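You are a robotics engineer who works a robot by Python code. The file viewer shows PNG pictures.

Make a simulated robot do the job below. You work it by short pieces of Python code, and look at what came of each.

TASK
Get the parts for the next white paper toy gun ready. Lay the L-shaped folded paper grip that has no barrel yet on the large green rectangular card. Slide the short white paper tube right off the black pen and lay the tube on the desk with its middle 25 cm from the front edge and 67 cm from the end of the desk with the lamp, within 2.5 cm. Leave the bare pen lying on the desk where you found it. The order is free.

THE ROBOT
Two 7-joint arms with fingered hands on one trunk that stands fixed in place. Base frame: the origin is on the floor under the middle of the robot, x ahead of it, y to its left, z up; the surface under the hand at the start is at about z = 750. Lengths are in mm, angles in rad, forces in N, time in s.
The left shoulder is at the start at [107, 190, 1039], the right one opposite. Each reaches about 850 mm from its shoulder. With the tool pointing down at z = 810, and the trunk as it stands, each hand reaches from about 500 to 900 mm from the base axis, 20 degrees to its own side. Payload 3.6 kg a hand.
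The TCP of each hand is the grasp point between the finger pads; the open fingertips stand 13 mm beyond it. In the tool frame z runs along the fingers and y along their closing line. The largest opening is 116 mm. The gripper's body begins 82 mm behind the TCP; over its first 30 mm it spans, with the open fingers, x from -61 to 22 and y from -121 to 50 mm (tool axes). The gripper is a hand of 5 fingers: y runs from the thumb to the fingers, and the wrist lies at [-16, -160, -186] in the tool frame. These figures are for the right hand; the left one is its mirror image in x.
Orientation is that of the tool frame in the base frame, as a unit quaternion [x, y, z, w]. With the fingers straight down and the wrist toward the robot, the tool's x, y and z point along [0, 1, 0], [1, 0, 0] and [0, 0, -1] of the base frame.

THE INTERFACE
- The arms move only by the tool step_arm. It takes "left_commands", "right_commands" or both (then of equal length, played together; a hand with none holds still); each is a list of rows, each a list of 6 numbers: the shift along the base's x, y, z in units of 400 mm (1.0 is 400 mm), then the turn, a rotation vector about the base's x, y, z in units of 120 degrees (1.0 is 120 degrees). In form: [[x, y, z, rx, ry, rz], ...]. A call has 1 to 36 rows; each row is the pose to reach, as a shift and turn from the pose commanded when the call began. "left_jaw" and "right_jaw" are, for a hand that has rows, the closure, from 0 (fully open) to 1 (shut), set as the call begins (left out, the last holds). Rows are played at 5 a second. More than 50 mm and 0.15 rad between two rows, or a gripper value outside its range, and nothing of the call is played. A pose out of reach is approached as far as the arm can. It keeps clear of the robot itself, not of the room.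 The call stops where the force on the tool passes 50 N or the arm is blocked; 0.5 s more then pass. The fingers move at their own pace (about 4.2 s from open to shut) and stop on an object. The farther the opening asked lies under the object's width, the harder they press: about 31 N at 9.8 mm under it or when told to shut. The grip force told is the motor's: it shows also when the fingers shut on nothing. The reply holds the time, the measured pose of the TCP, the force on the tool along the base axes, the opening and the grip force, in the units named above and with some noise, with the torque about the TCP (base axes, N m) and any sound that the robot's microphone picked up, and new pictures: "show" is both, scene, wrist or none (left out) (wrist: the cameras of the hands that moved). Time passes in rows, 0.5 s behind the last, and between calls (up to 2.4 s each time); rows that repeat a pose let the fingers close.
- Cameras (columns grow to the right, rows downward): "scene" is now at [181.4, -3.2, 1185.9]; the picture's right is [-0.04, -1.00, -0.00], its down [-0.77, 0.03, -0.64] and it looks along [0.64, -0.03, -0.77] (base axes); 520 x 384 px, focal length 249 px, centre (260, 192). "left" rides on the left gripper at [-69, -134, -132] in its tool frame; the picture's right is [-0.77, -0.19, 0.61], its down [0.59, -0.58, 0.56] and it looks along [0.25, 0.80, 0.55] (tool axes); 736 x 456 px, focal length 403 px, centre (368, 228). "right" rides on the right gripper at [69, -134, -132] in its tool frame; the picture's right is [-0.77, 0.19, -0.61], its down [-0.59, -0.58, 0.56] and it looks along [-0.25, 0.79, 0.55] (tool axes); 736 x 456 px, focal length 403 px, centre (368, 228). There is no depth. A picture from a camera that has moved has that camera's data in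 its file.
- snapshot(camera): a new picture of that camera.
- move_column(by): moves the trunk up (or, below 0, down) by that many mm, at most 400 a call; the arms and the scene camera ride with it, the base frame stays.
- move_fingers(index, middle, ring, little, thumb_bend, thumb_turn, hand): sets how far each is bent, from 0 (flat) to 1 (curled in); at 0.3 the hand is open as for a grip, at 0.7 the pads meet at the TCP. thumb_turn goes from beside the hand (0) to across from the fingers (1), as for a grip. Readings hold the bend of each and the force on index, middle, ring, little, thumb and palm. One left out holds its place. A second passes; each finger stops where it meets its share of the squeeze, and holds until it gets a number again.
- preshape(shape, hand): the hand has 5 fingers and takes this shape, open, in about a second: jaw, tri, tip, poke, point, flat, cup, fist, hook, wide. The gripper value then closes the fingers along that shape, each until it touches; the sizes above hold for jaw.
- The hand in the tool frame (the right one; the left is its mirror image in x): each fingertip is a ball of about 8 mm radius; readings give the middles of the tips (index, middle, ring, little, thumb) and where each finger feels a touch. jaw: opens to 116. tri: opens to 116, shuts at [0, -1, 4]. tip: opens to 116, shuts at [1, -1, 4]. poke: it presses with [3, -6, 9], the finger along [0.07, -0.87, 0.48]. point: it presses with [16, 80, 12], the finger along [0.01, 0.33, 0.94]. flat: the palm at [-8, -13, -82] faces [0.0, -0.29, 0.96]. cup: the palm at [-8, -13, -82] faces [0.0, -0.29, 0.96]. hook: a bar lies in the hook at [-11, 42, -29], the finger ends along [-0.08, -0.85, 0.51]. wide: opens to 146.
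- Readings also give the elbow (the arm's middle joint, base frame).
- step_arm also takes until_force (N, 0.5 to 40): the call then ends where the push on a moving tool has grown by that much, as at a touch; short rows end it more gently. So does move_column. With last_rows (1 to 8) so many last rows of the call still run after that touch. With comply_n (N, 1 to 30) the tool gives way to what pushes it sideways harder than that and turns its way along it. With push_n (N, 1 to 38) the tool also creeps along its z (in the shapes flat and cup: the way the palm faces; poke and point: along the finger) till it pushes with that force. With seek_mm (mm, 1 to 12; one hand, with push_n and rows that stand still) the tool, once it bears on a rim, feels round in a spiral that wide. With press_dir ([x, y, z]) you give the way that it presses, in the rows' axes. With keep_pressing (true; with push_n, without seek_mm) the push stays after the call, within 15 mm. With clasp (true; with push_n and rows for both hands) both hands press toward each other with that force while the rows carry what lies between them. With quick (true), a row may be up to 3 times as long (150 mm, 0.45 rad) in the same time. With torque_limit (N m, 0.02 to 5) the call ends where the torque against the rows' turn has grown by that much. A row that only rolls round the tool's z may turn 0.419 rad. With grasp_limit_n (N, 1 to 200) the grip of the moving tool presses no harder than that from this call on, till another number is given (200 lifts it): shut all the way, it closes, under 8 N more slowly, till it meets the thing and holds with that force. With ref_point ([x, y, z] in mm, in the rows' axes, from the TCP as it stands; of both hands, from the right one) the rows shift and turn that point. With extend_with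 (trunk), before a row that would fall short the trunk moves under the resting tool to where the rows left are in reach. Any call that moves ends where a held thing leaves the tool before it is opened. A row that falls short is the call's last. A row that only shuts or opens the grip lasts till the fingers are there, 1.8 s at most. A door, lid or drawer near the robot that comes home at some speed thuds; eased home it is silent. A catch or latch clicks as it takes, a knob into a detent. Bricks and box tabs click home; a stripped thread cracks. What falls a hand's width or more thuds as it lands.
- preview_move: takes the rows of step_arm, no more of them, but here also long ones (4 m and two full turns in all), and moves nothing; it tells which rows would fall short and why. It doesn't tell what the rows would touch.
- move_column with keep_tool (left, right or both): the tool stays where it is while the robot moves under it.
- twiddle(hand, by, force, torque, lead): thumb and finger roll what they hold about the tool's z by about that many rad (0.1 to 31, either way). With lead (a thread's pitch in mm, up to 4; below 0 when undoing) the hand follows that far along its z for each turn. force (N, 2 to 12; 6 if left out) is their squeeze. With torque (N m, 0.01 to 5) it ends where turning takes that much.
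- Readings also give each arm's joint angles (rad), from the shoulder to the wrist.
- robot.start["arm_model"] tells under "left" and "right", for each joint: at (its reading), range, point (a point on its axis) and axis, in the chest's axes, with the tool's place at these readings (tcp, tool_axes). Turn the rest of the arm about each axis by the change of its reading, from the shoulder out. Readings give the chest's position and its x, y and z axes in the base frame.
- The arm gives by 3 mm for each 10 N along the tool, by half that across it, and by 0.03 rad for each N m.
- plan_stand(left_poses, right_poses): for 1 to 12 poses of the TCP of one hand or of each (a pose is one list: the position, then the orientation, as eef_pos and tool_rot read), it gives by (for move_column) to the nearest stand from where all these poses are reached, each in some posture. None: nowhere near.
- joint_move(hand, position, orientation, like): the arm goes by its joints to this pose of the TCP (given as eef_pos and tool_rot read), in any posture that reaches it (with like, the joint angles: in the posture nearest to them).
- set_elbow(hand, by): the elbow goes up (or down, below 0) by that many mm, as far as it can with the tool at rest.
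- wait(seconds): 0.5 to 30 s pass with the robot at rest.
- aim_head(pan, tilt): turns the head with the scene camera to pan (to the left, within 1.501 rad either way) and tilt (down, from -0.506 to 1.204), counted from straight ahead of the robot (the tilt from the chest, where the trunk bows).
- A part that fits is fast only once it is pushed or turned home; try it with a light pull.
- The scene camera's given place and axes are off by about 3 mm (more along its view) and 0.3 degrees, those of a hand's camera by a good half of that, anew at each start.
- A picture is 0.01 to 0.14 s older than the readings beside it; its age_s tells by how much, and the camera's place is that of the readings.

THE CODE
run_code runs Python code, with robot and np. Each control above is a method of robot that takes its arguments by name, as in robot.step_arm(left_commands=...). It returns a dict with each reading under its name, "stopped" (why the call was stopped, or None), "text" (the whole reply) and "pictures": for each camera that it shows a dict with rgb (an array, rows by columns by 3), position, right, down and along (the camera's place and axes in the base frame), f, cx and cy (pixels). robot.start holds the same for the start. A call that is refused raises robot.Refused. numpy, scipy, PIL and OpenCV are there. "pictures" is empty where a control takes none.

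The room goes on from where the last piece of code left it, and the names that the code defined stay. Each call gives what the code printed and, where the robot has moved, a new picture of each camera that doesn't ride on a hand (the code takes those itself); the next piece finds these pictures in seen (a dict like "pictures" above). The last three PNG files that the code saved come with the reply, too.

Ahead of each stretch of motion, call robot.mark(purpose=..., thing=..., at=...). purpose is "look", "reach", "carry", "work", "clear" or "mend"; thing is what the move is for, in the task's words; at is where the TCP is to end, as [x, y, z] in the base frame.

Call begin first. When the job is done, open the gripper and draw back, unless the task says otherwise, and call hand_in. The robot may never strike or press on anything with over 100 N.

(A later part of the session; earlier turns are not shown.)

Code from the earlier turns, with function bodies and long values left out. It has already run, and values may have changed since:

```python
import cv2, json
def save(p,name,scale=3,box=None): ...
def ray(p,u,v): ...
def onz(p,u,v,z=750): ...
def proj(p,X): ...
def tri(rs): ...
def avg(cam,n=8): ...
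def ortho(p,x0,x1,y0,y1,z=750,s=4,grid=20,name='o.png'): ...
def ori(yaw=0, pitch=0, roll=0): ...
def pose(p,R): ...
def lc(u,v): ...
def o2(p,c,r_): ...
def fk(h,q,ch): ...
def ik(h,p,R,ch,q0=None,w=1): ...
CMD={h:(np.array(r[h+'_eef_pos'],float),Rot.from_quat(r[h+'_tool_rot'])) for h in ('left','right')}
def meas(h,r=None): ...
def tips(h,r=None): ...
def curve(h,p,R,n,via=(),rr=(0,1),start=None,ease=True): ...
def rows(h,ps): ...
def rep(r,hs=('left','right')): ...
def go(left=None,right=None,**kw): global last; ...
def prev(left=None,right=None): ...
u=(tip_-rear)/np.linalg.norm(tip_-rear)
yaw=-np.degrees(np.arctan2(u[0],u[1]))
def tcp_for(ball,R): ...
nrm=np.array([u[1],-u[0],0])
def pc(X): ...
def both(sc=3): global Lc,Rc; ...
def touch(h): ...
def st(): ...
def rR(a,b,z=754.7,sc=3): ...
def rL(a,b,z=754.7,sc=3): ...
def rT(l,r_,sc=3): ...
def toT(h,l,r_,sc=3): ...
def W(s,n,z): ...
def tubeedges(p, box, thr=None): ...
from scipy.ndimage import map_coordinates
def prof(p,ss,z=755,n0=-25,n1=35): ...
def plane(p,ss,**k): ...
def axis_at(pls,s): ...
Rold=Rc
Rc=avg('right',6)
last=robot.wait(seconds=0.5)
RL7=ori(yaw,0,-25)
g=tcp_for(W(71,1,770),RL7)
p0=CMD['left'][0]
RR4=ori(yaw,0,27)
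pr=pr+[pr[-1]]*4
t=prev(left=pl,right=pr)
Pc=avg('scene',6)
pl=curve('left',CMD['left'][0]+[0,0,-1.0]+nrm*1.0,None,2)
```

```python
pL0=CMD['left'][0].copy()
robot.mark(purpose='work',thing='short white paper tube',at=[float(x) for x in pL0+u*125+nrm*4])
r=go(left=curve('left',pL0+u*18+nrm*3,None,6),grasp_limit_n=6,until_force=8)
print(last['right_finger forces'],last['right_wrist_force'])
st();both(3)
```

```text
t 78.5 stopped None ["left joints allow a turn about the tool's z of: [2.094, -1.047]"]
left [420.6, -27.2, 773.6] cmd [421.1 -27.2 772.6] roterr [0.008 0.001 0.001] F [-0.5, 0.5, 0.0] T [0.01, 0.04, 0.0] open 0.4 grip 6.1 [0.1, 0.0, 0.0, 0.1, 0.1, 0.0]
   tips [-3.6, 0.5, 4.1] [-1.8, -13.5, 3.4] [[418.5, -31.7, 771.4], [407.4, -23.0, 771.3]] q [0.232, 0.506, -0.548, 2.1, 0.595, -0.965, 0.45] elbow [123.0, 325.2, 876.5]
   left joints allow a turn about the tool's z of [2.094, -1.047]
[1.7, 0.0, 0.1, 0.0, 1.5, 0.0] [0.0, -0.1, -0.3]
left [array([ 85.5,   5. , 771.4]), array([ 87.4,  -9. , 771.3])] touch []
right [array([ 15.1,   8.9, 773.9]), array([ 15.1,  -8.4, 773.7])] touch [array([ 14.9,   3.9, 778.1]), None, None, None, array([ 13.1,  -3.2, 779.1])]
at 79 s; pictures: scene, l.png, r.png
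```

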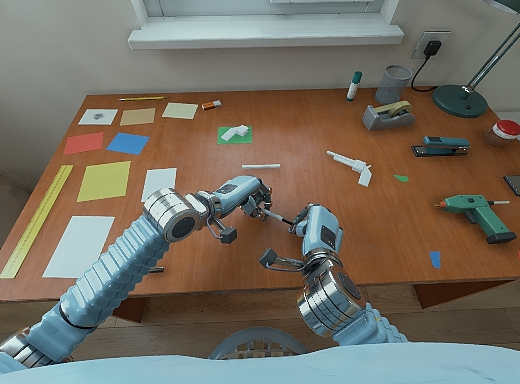

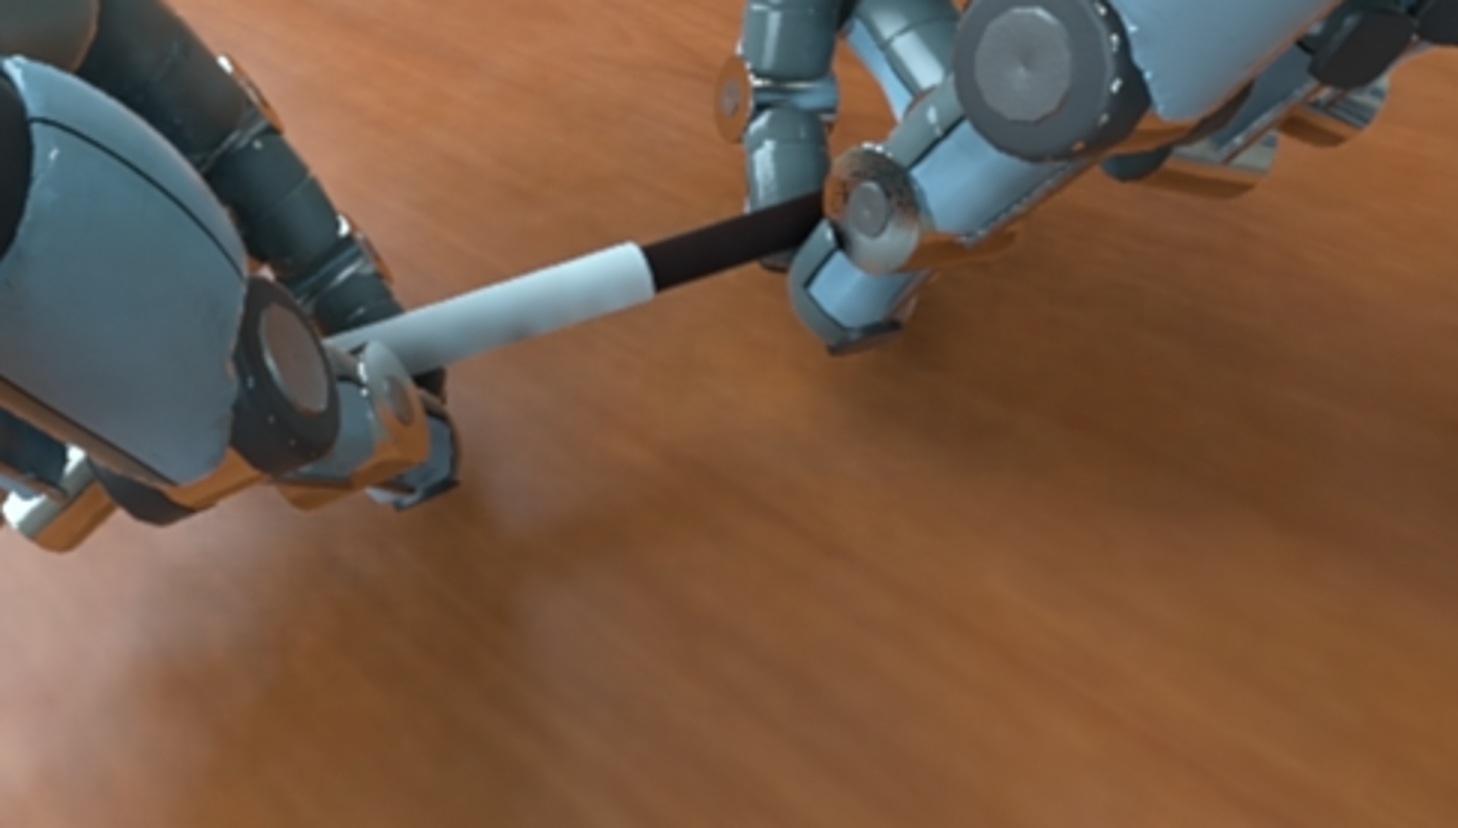

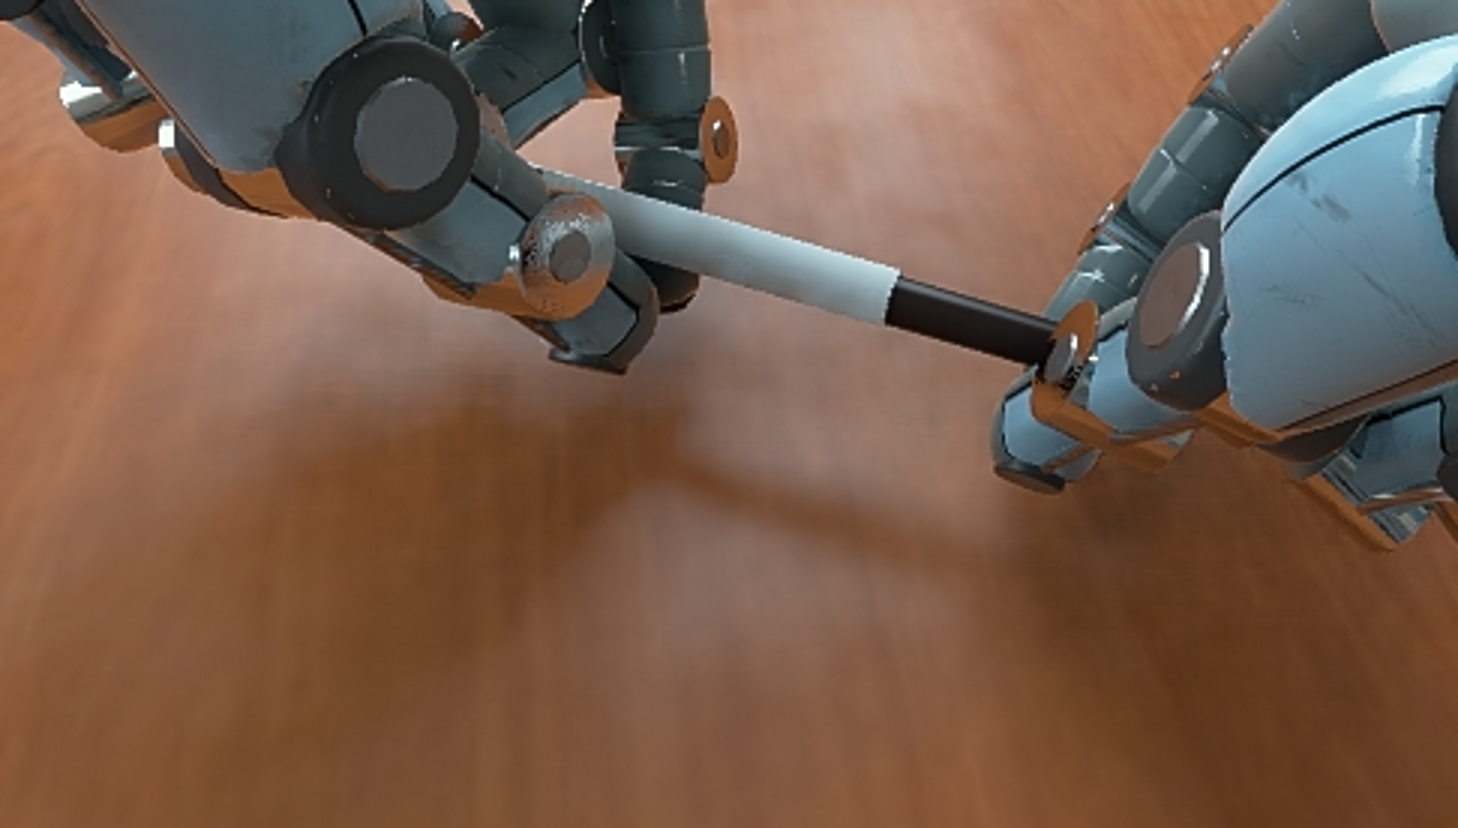

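```python
print([rR(892,297,z) for z in (778,780,782)],[rR(670,231,z) for z in (778,780,782)],[rR(1040,341,z) for z in (778,780,782)])
p0=CMD['left'][0]
robot.mark(purpose='mend',thing='short white paper tube',at=[float(x) for x in p0-nrm*3.5+[0,0,6]])
pl=[CMD['left']]*2+curve('left',p0-nrm*3.5+[0,0,6],None,3)
pl[0]=(p0-nrm*0.5,RL7);pl[1]=(p0-nrm*1.0,RL7)
r=go(left=pl,left_jaw=0.85,grasp_limit_n=3)
print(last['right_finger forces'])
st();both(3)
```

```text
[array([ 47.6,   6.6, 778. ]), array([ 47.2,   4.7, 780. ]), array([ 46.7,   2.8, 782. ])] [array([ 86.9,   6.9, 778. ]), array([ 85.9,   5. , 780. ]), array([ 84.9,   3.1, 782. ])] [array([ 21.8,   6.4, 778. ]), array([ 21.7,   4.5, 780. ]), array([ 21.6,   2.6, 782. ])]
t 80.2 stopped None ["left joints allow a turn about the tool's z of: [2.094, -1.047]"]
left [418.6, -24.5, 780.0] cmd [418.1 -25.5 778.6] roterr [0.008 0.001 0.001] F [0.3, 0.0, 0.3] T [0.01, 0.01, -0.02] open 15.8 grip 0.0 [0.1, 0.0, 0.0, 0.1, 0.1, 0.0]
   tips [-0.7, 17.4, 4.9] [0.0, -18.0, 2.7] [[432.3, -35.6, 775.7], [402.5, -16.4, 777.6]] q [0.23, 0.513, -0.541, 2.122, 0.599, -0.981, 0.459] elbow [123.8, 331.7, 877.1]
   left joints allow a turn about the tool's z of [2.094, -1.047]
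[1.7, 0.0, 0.0, 0.1, 1.6, 0.0]
left [array([ 89.1,  18.8, 775.7]), array([ 90.7, -16.5, 777.6])] touch []
right [array([ 15.1,   8.9, 774. ]), array([ 15.1,  -8.4, 773.8])] touch [array([ 16.2,   2.9, 777.2]), None, None, None, array([ 14.3,  -2.7, 779.7])]
at 80 s; pictures: scene, l.png, r.png
```

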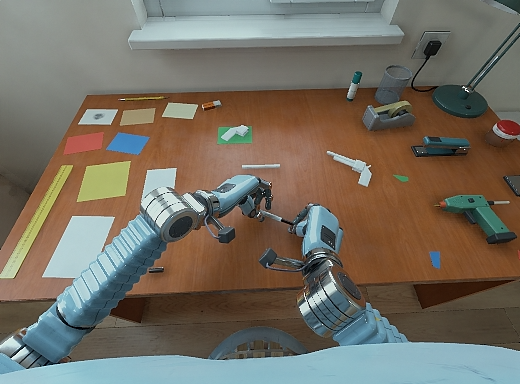

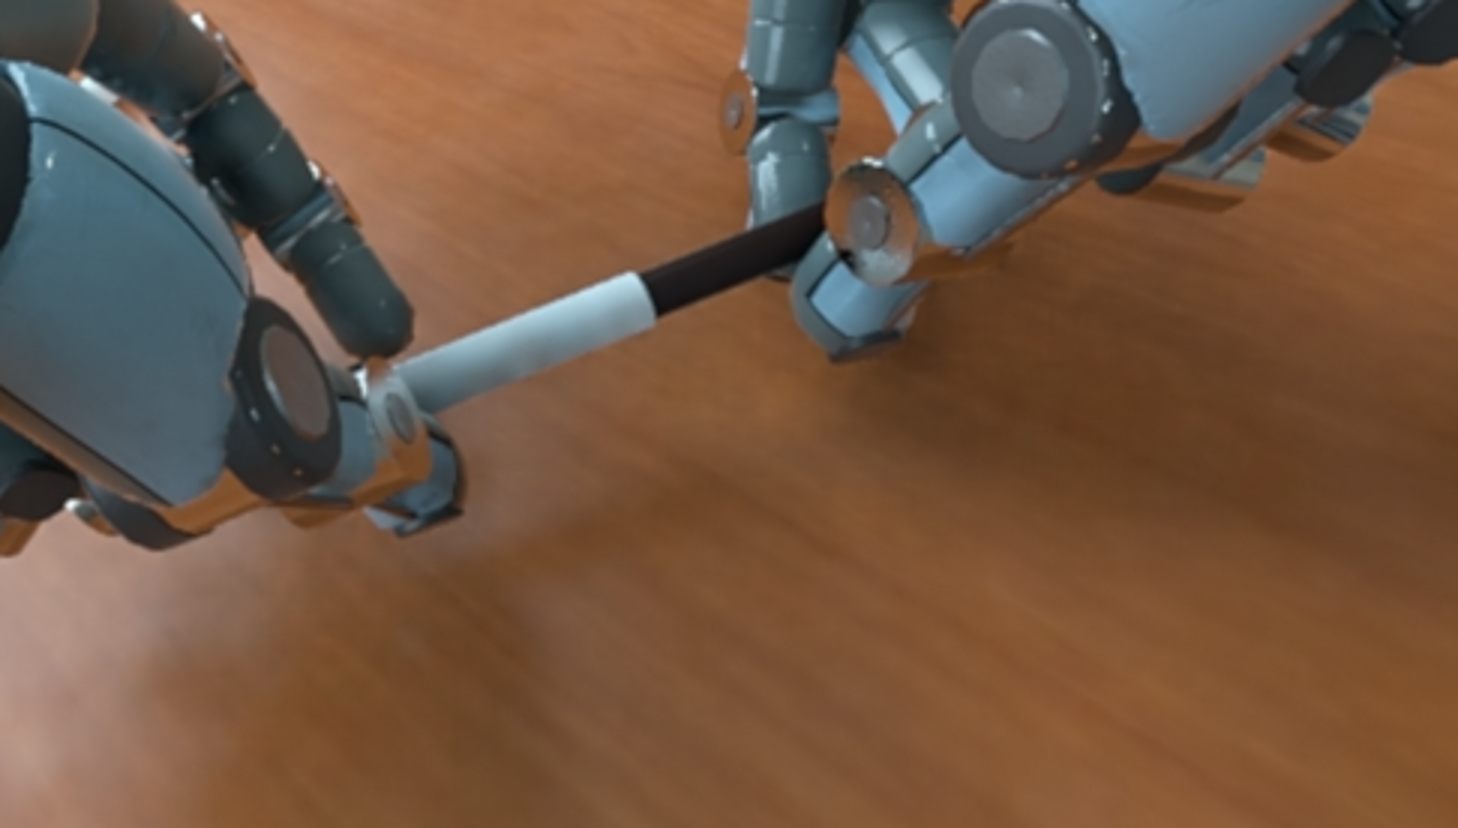

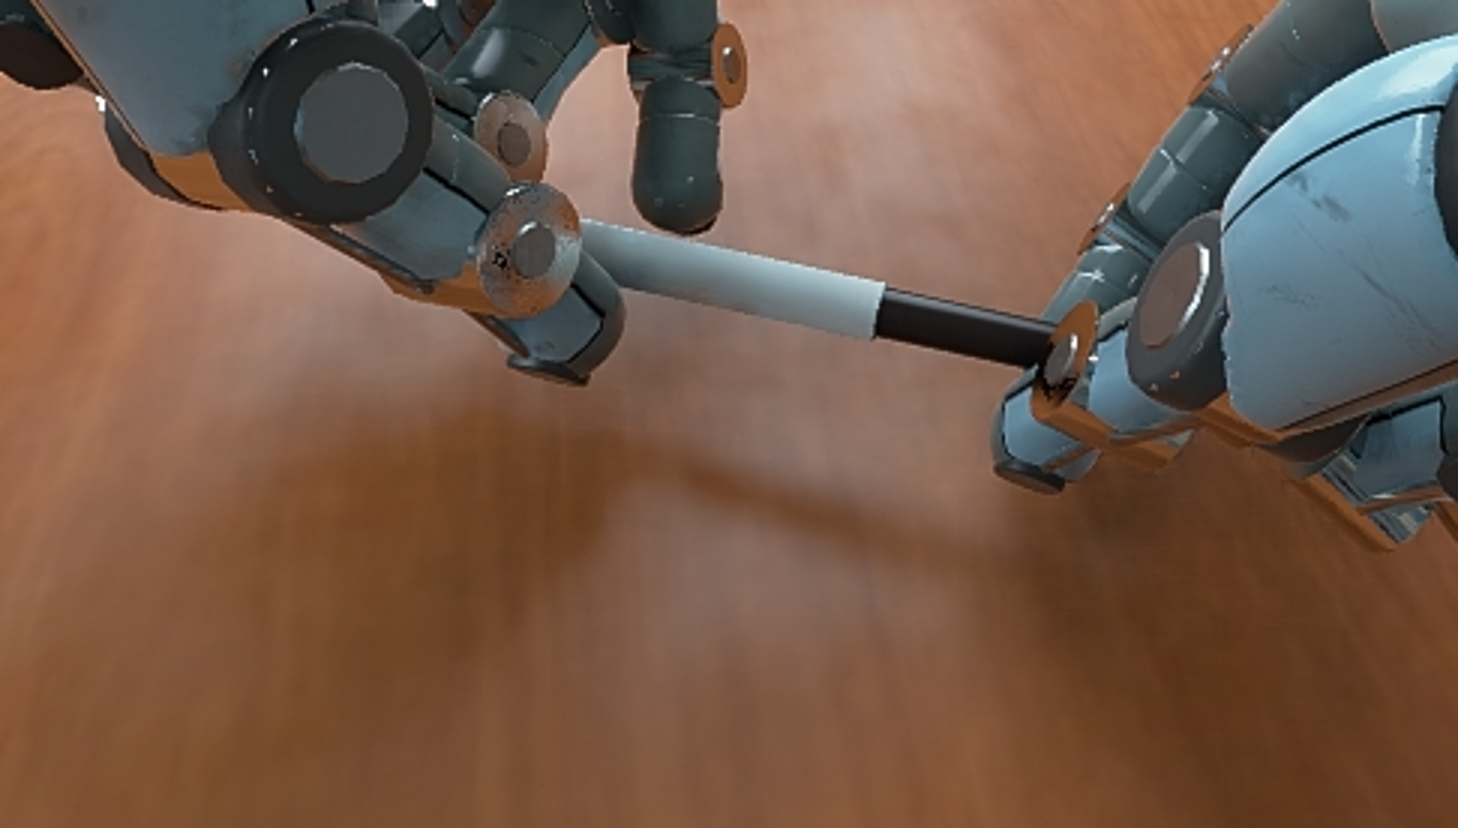

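```python
print([rR(878,311,z) for z in (777,779,781)],[rR(655,264,z) for z in (775,777,779)],[rR(1040,343,z) for z in (779,781)])
print([rL(646,300,z) for z in (777,779,781)],[rL(425,385,z) for z in (775,777,779)])
Pc=avg('scene',8);print(prof(Pc,[52,58,64,70,76],z=778))
def shadow(p,ss,n0=-50,n1=5):
    ns=np.arange(n0,n1,0.25);f=cv2.GaussianBlur(p['rgb'].astype(float).mean(2),(0,0),2.5);o=[]
    for s in ss:
        uv=proj(p,np.array([W(s,n,750) for n in ns]))-0.5
        v=map_coordinates(f,[uv[:,1],uv[:,0]],order=1);v=v-np.polyval(np.polyfit(ns,v,1),ns);o.append((s,ns[np.argmin(v)]))
    return o
print(shadow(Rc,[35,45,55,65,75,85],-30,20),shadow(Rold,[35,45,55,65,75,85],-25,0))
```

```text
[array([ 49. ,   3.7, 777. ]), array([ 48.5,   1.8, 779. ]), array([ 48.,  -0., 781.])] [array([ 87. ,   1.6, 775. ]), array([ 86. ,  -0.1, 777. ]), array([ 85. ,  -1.9, 779. ])] [array([ 21.7,   5.1, 779. ]), array([ 21.6,   3.2, 781. ])]
[array([ 45. ,   0.9, 777. ]), array([ 45.5,  -0.8, 779. ]), array([ 46. ,  -2.6, 781. ])] [array([ 83.7,  -0.4, 775. ]), array([ 83.7,  -2.2, 777. ]), array([ 83.7,  -3.9, 779. ])]
[[52.    2.3  12.4 ]
 [58.    2.05 12.9 ]
 [64.    2.1  13.2 ]
 [70.    2.   12.8 ]
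 [76.    1.65 12.3 ]]
[(35, np.float64(-19.25)), (45, np.float64(-18.0)), (55, np.float64(-18.5)), (65, np.float64(-18.25)), (75, np.float64(-17.0)), (85, np.float64(19.75))] [(35, np.float64(-5.75)), (45, np.float64(-25.0)), (55, np.float64(-25.0)), (65, np.float64(-25.0)), (75, np.float64(-25.0)), (85, np.float64(-25.0))]
at 80 s; pictures: none, as the robot has not moved
```

```python
p0=CMD['left'][0]
pl=curve('left',p0+nrm*2.3+[0,0,-4]-u*0.7,None,2)
robot.mark(purpose='reach',thing='short white paper tube',at=[float(x) for x in pl[-1][0]])
r=go(left=pl)
r=go(left=[CMD['left']]*2,left_jaw=1,grasp_limit_n=3)
print(last['right_finger forces'])
st();both(3)
```

```text
t 80.9 stopped None ["left joints allow a turn about the tool's z of: [2.094, -1.047]"]
left [419.5, -28.1, 774.6] cmd [419.7 -27.2 774.6] roterr [0.008 0.001 0.001] F [0.7, 0.2, -0.4] T [-0.02, 0.02, 0.0] open 15.8 grip 0.1 [0.0, 0.1, 0.0, 0.0, 0.1, 0.1]
   tips [-0.7, 17.4, 4.9] [0.0, -18.0, 2.7] [[433.2, -39.2, 770.3], [403.4, -20.0, 772.2]] q [0.23, 0.506, -0.548, 2.105, 0.595, -0.969, 0.454] elbow [123.7, 325.5, 876.1]
   left joints allow a turn about the tool's z of [2.094, -1.047]
t 82.8 stopped None ["left joints allow a turn about the tool's z of: [2.094, -1.047]"]
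left [419.6, -28.0, 774.7] cmd [419.7 -27.2 774.6] roterr [0.008 0.001 0.001] F [-0.6, 0.5, -0.4] T [0.02, 0.0, -0.01] open 1.5 grip 3.2 [1.2, 0.1, 0.0, 0.1, 1.1, 0.1]
   tips [-1.6, 3.7, 6.0] [-1.1, -15.0, 2.8] [[420.8, -33.3, 769.9], [405.5, -22.3, 772.7]] q [0.23, 0.506, -0.548, 2.105, 0.593, -0.969, 0.454] elbow [123.7, 325.5, 876.1]
   left_mean force [-0.06, 0.1, 0.04]
   left_touch [[-3.7, -1.9, 1.4], None, None, None, [-1.4, -8.9, -2.6]]
   left joints allow a turn about the tool's z of [2.094, -1.047]
[1.6, 0.0, 0.0, 0.1, 1.6, 0.1]
left [array([ 85.3,   7.8, 769.9]), array([ 87.1, -10.9, 772.7])] touch [array([ 85.3,   2.2, 775. ]), None, None, None, array([ 89.1,  -4.8, 777.7])]
right [array([ 15. ,   8.9, 774. ]), array([ 15.1,  -8.4, 773.8])] touch [array([ 15.3,   3.1, 777.6]), None, None, None, array([ 14.8,  -2.4, 778.9])]
at 83 s; pictures: scene, l.png, r.png
```

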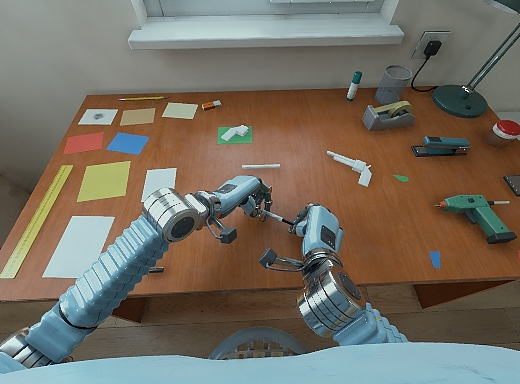

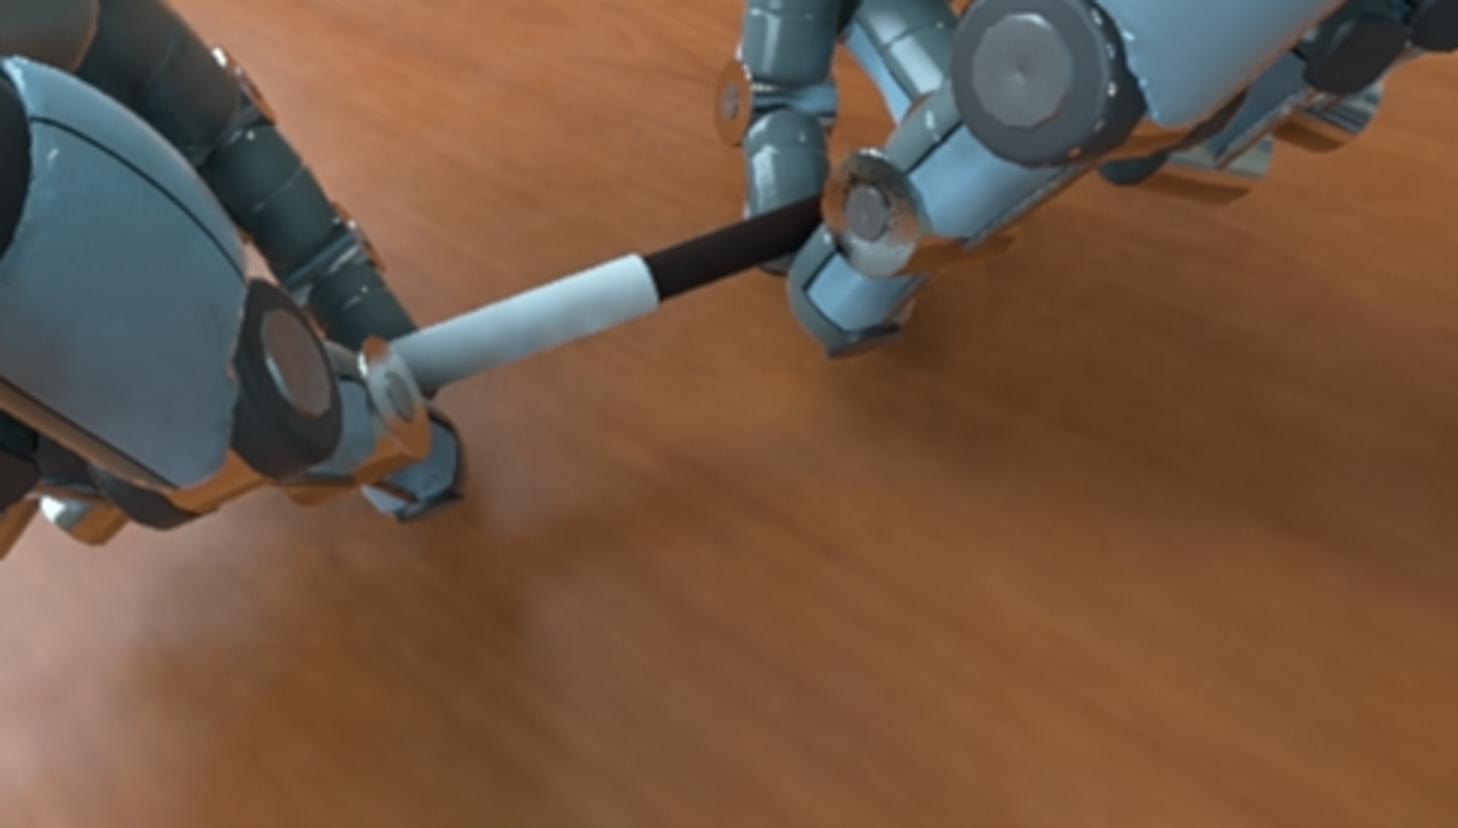

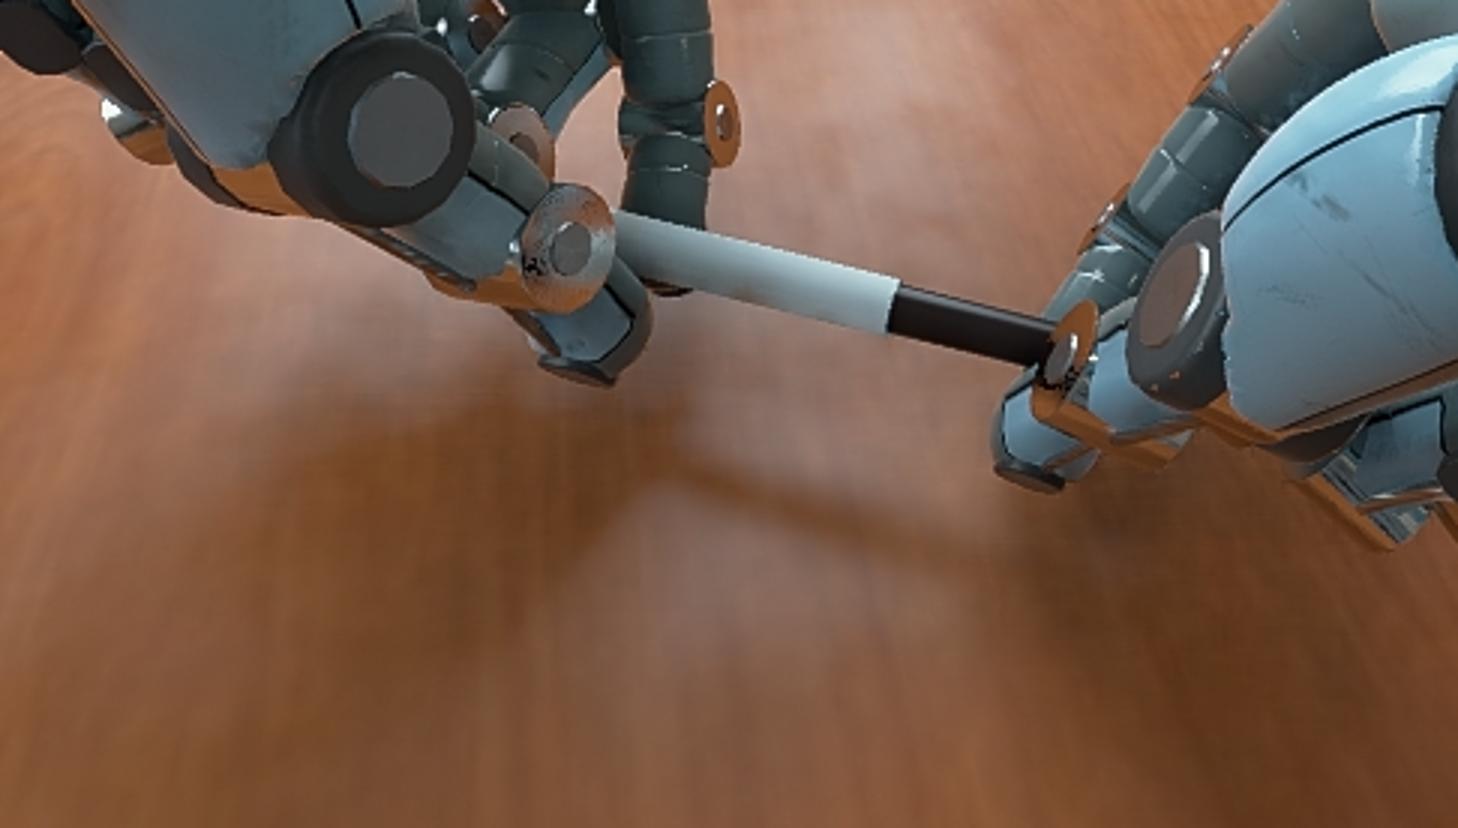

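```python
p0=CMD['left'][0];g=p0+u*104-nrm*4+[0,0,-1]
robot.mark(purpose='work',thing='short white paper tube',at=[float(x) for x in g])
r=go(left=curve('left',g,None,16))
print(last['right_finger forces'])
st();both(3)
```

```text
t 86.7 stopped None ["left joints allow a turn about the tool's z of: [1.571, -1.222]"]
left [469.9, 65.4, 775.3] cmd [468.7  64.6 773.6] roterr [0.008 0.001 0.001] F [-0.2, -0.2, -0.1] T [0.02, 0.0, -0.01] open 0.0 grip 0.1 [0.2, 0.0, 0.1, 0.1, 0.2, 0.0]
   tips [-1.9, 5.8, 5.4] [-2.6, -16.0, 5.1] [[472.9, 59.1, 771.2], [453.8, 69.6, 771.8]] q [0.278, 0.733, -0.433, 1.957, 0.981, -0.829, 0.243] elbow [137.7, 389.3, 918.3]
   left joints allow a turn about the tool's z of [1.571, -1.222]
[1.8, 0.0, 0.0, 0.0, 1.5, 0.0]
left [array([191.3,   6.2, 771.2]), array([190.8, -15.6, 771.8])] touch []
right [array([ 15. ,   8.9, 773.9]), array([ 15.1,  -8.4, 773.7])] touch [array([ 16.3,   2.7, 778.2]), None, None, None, array([ 14.8,  -2.8, 779.6])]
at 87 s; pictures: scene, l.png, r.png
```

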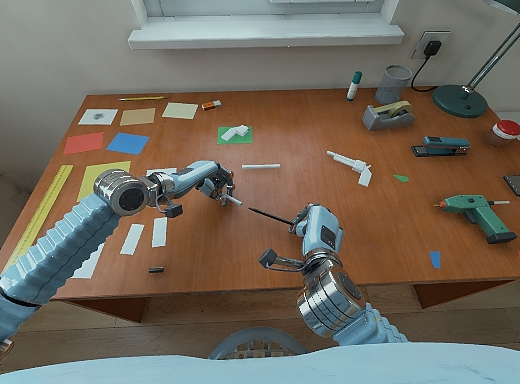

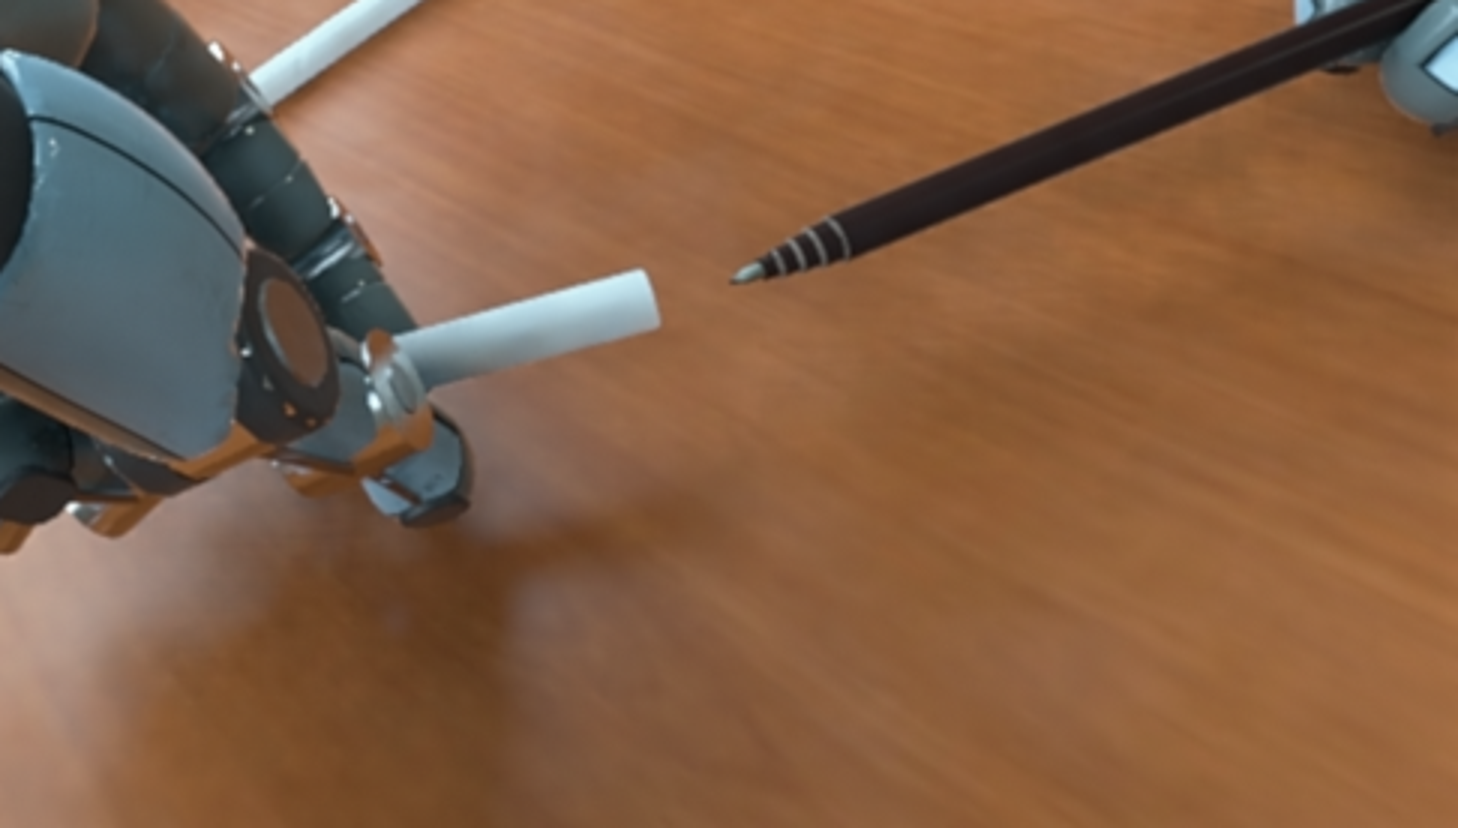

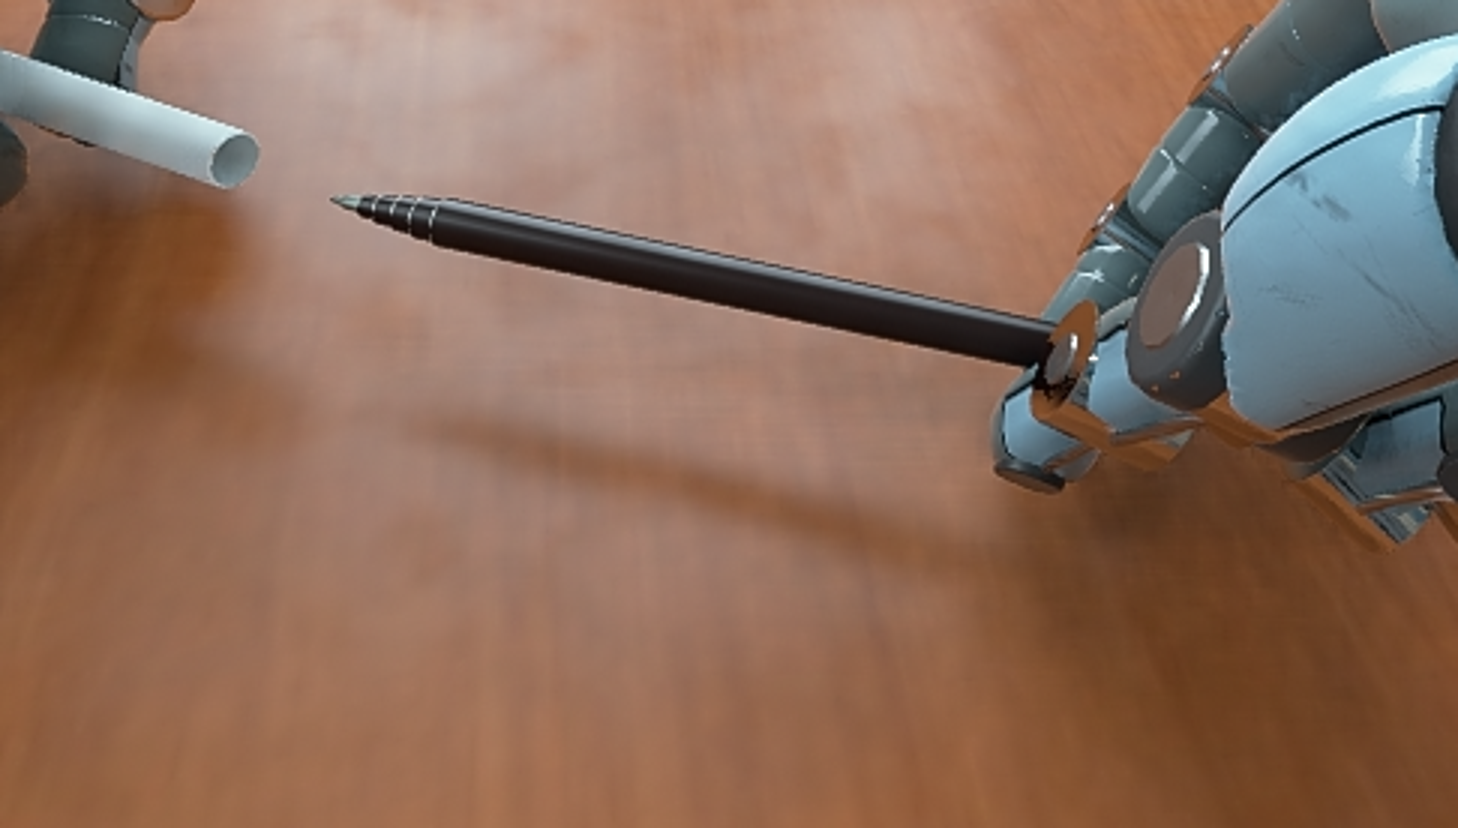

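```python
print(rR(330,199,776),rR(1040,343,780.5))
RR5=ori(yaw-2.5,0,21)
p0=CMD['right'][0];pm=meas('right')[0]
g=p0-nrm*4.5+[0,0,765.0-pm[2]]
robot.mark(purpose='carry',thing='black pen',at=[float(g[0]),float(g[1]),765.])
pr=curve('right',g,RR5,8)
pl=curve('left',CMD['left'][0]+[25,-10,3],None,8)
t=prev(left=pl,right=pr)
if 'every row' in t:
    r=go(left=pl,right=pr,left_jaw=1,grasp_limit_n=3,until_force=3)
    st();both(3)
```

```text
[139.1  -5.5 776. ] [ 21.5   3.6 780.5]
every row is in reach
left fingertips at the last pose, as now bent (base frame): [[497.0, 49.0, 774.0], [492.0, 87.0, 815.0], [493.0, 107.0, 813.0], [498.0, 120.0, 816.0], [478.0, 59.0, 774.0]]
right fingertips at the last pose, as now bent (base frame): [[382.0, -93.0, 763.0], [346.0, -102.0, 803.0], [327.0, -115.0, 811.0], [319.0, -125.0, 814.0], [367.0, -83.0, 763.0]]
t 88.6 stopped None ["left joints allow a turn about the tool's z of: [1.396, -1.222]", "right joints allow a turn about the tool's z of: [0.349, -6.283]"]
left [493.3, 56.1, 778.2] cmd [493.7  54.6 776.6] roterr [0.008 0.001 0.001] F [0.0, -0.8, -1.0] T [0.0, 0.0, -0.05] open 0.0 grip 2.8 [0.0, 0.0, 0.0, 0.0, 0.0, 0.1]
   tips [-2.3, 3.9, 3.4] [-2.2, -10.6, 4.0] [[494.9, 51.1, 776.0], [482.3, 58.3, 775.5]] q [0.356, 0.698, -0.45, 1.881, 0.991, -0.843, 0.237] elbow [165.0, 373.7, 916.1]
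   left joints allow a turn about the tool's z of [1.396, -1.222]
right [374.0, -91.6, 764.6] cmd [374.5 -91.5 766.8] roterr [-0.001 -0.001  0.007] F [0.1, 0.0, -0.2] T [0.03, 0.01, -0.04] open 1.3 grip 2.8 [1.7, 0.0, 0.0, 0.0, 1.5, 0.1]
   tips [1.8, 7.5, 3.5] [1.8, -9.8, 3.7] [[381.9, -93.1, 762.0], [367.3, -83.8, 761.8]] q [-0.101, 0.354, -0.78, 2.351, -0.675, -1.466, 1.463] elbow [6.2, -280.9, 853.9]
   right_touch [[4.0, 1.3, -0.4], None, None, None, [3.6, -4.0, -2.1]]
   right joints allow a turn about the tool's z of [0.349, -6.283]
left [array([195.6,  29.2, 776. ]), array([195.4,  14.7, 775.5])] touch []
right [array([ 14. ,   4.4, 762. ]), array([ 14.7, -12.8, 761.8])] touch [array([ 14.9,  -1.7, 766.4]), None, None, None, array([ 14.1,  -7.1, 767.8])]
at 89 s; pictures: scene, l.png, r.png
```

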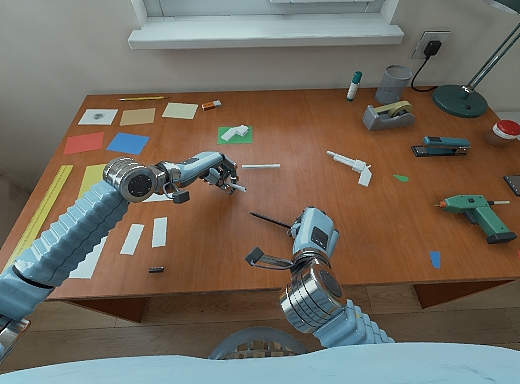

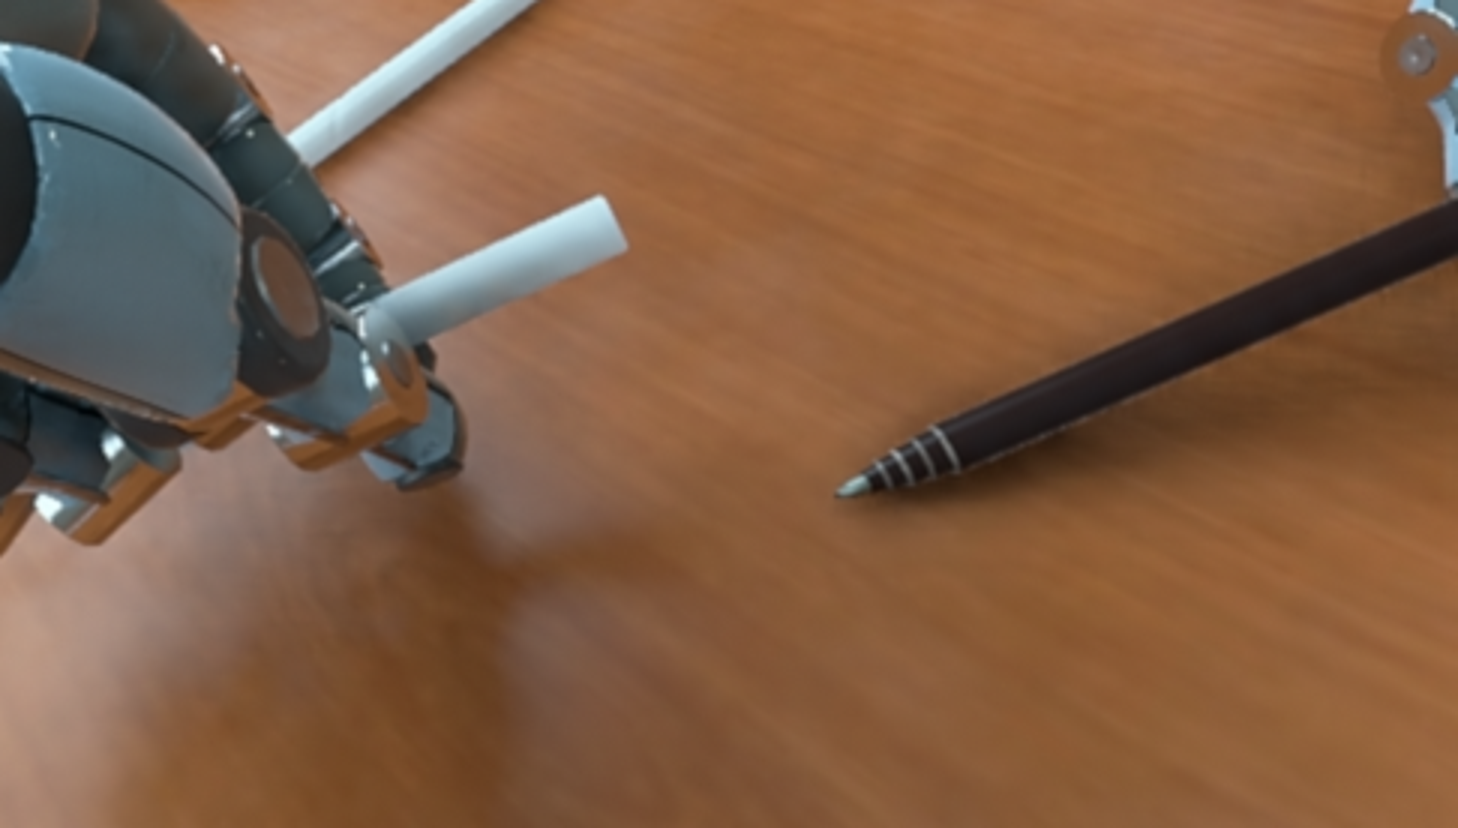

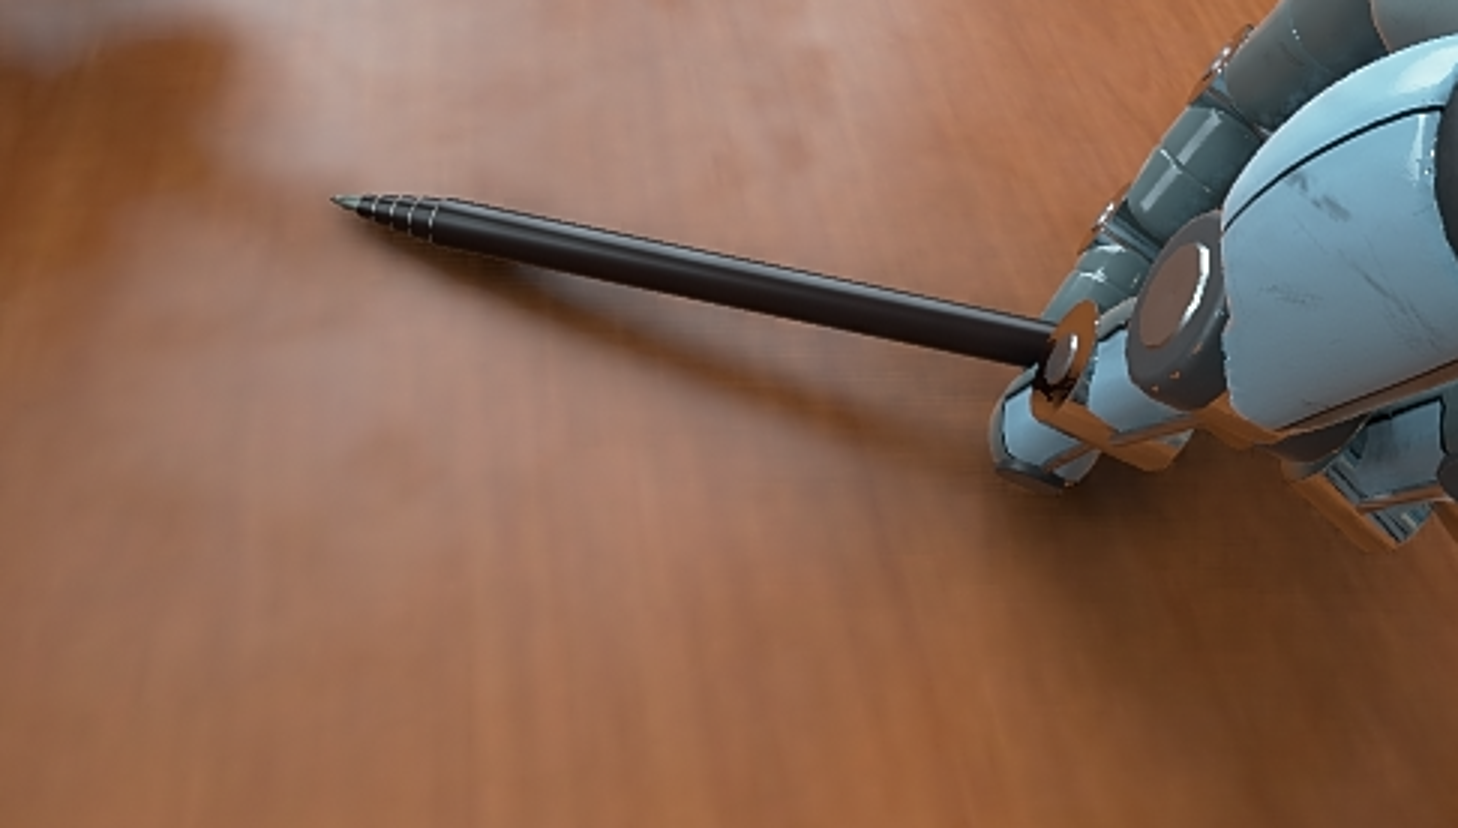

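```python
robot.mark(purpose='clear',thing='black pen',at=[520,-330,900])
r=go(right=[CMD['right']]*3,right_jaw=0.86)
st();both(3)
```

```text
t 90.1 stopped None ["right joints allow a turn about the tool's z of: [0.349, -6.283]"]
right [374.1, -91.8, 764.5] cmd [374.5 -91.5 766.8] roterr [-0.001 -0.001  0.007] F [0.1, -0.5, 0.2] T [0.0, 0.0, 0.01] open 14.9 grip 0.0 [0.0, 0.0, 0.1, 0.0, 0.1, 0.0]
   tips [1.3, 16.6, 5.3] [0.6, -17.4, 4.0] [[389.8, -98.1, 760.0], [360.5, -80.8, 761.0]] q [-0.101, 0.354, -0.78, 2.351, -0.675, -1.466, 1.463] elbow [6.6, -283.7, 853.1]
   right_mean force [0.2, -0.03, 0.07]
   right joints allow a turn about the tool's z of [0.349, -6.283]
left [array([195.8,  29.1, 776. ]), array([195.6,  14.6, 775.5])] touch []
right [array([ 13.7,  13.7, 760. ]), array([ 13.9, -20.3, 761. ])] touch []
at 90 s; pictures: scene, l.png, r.png
```

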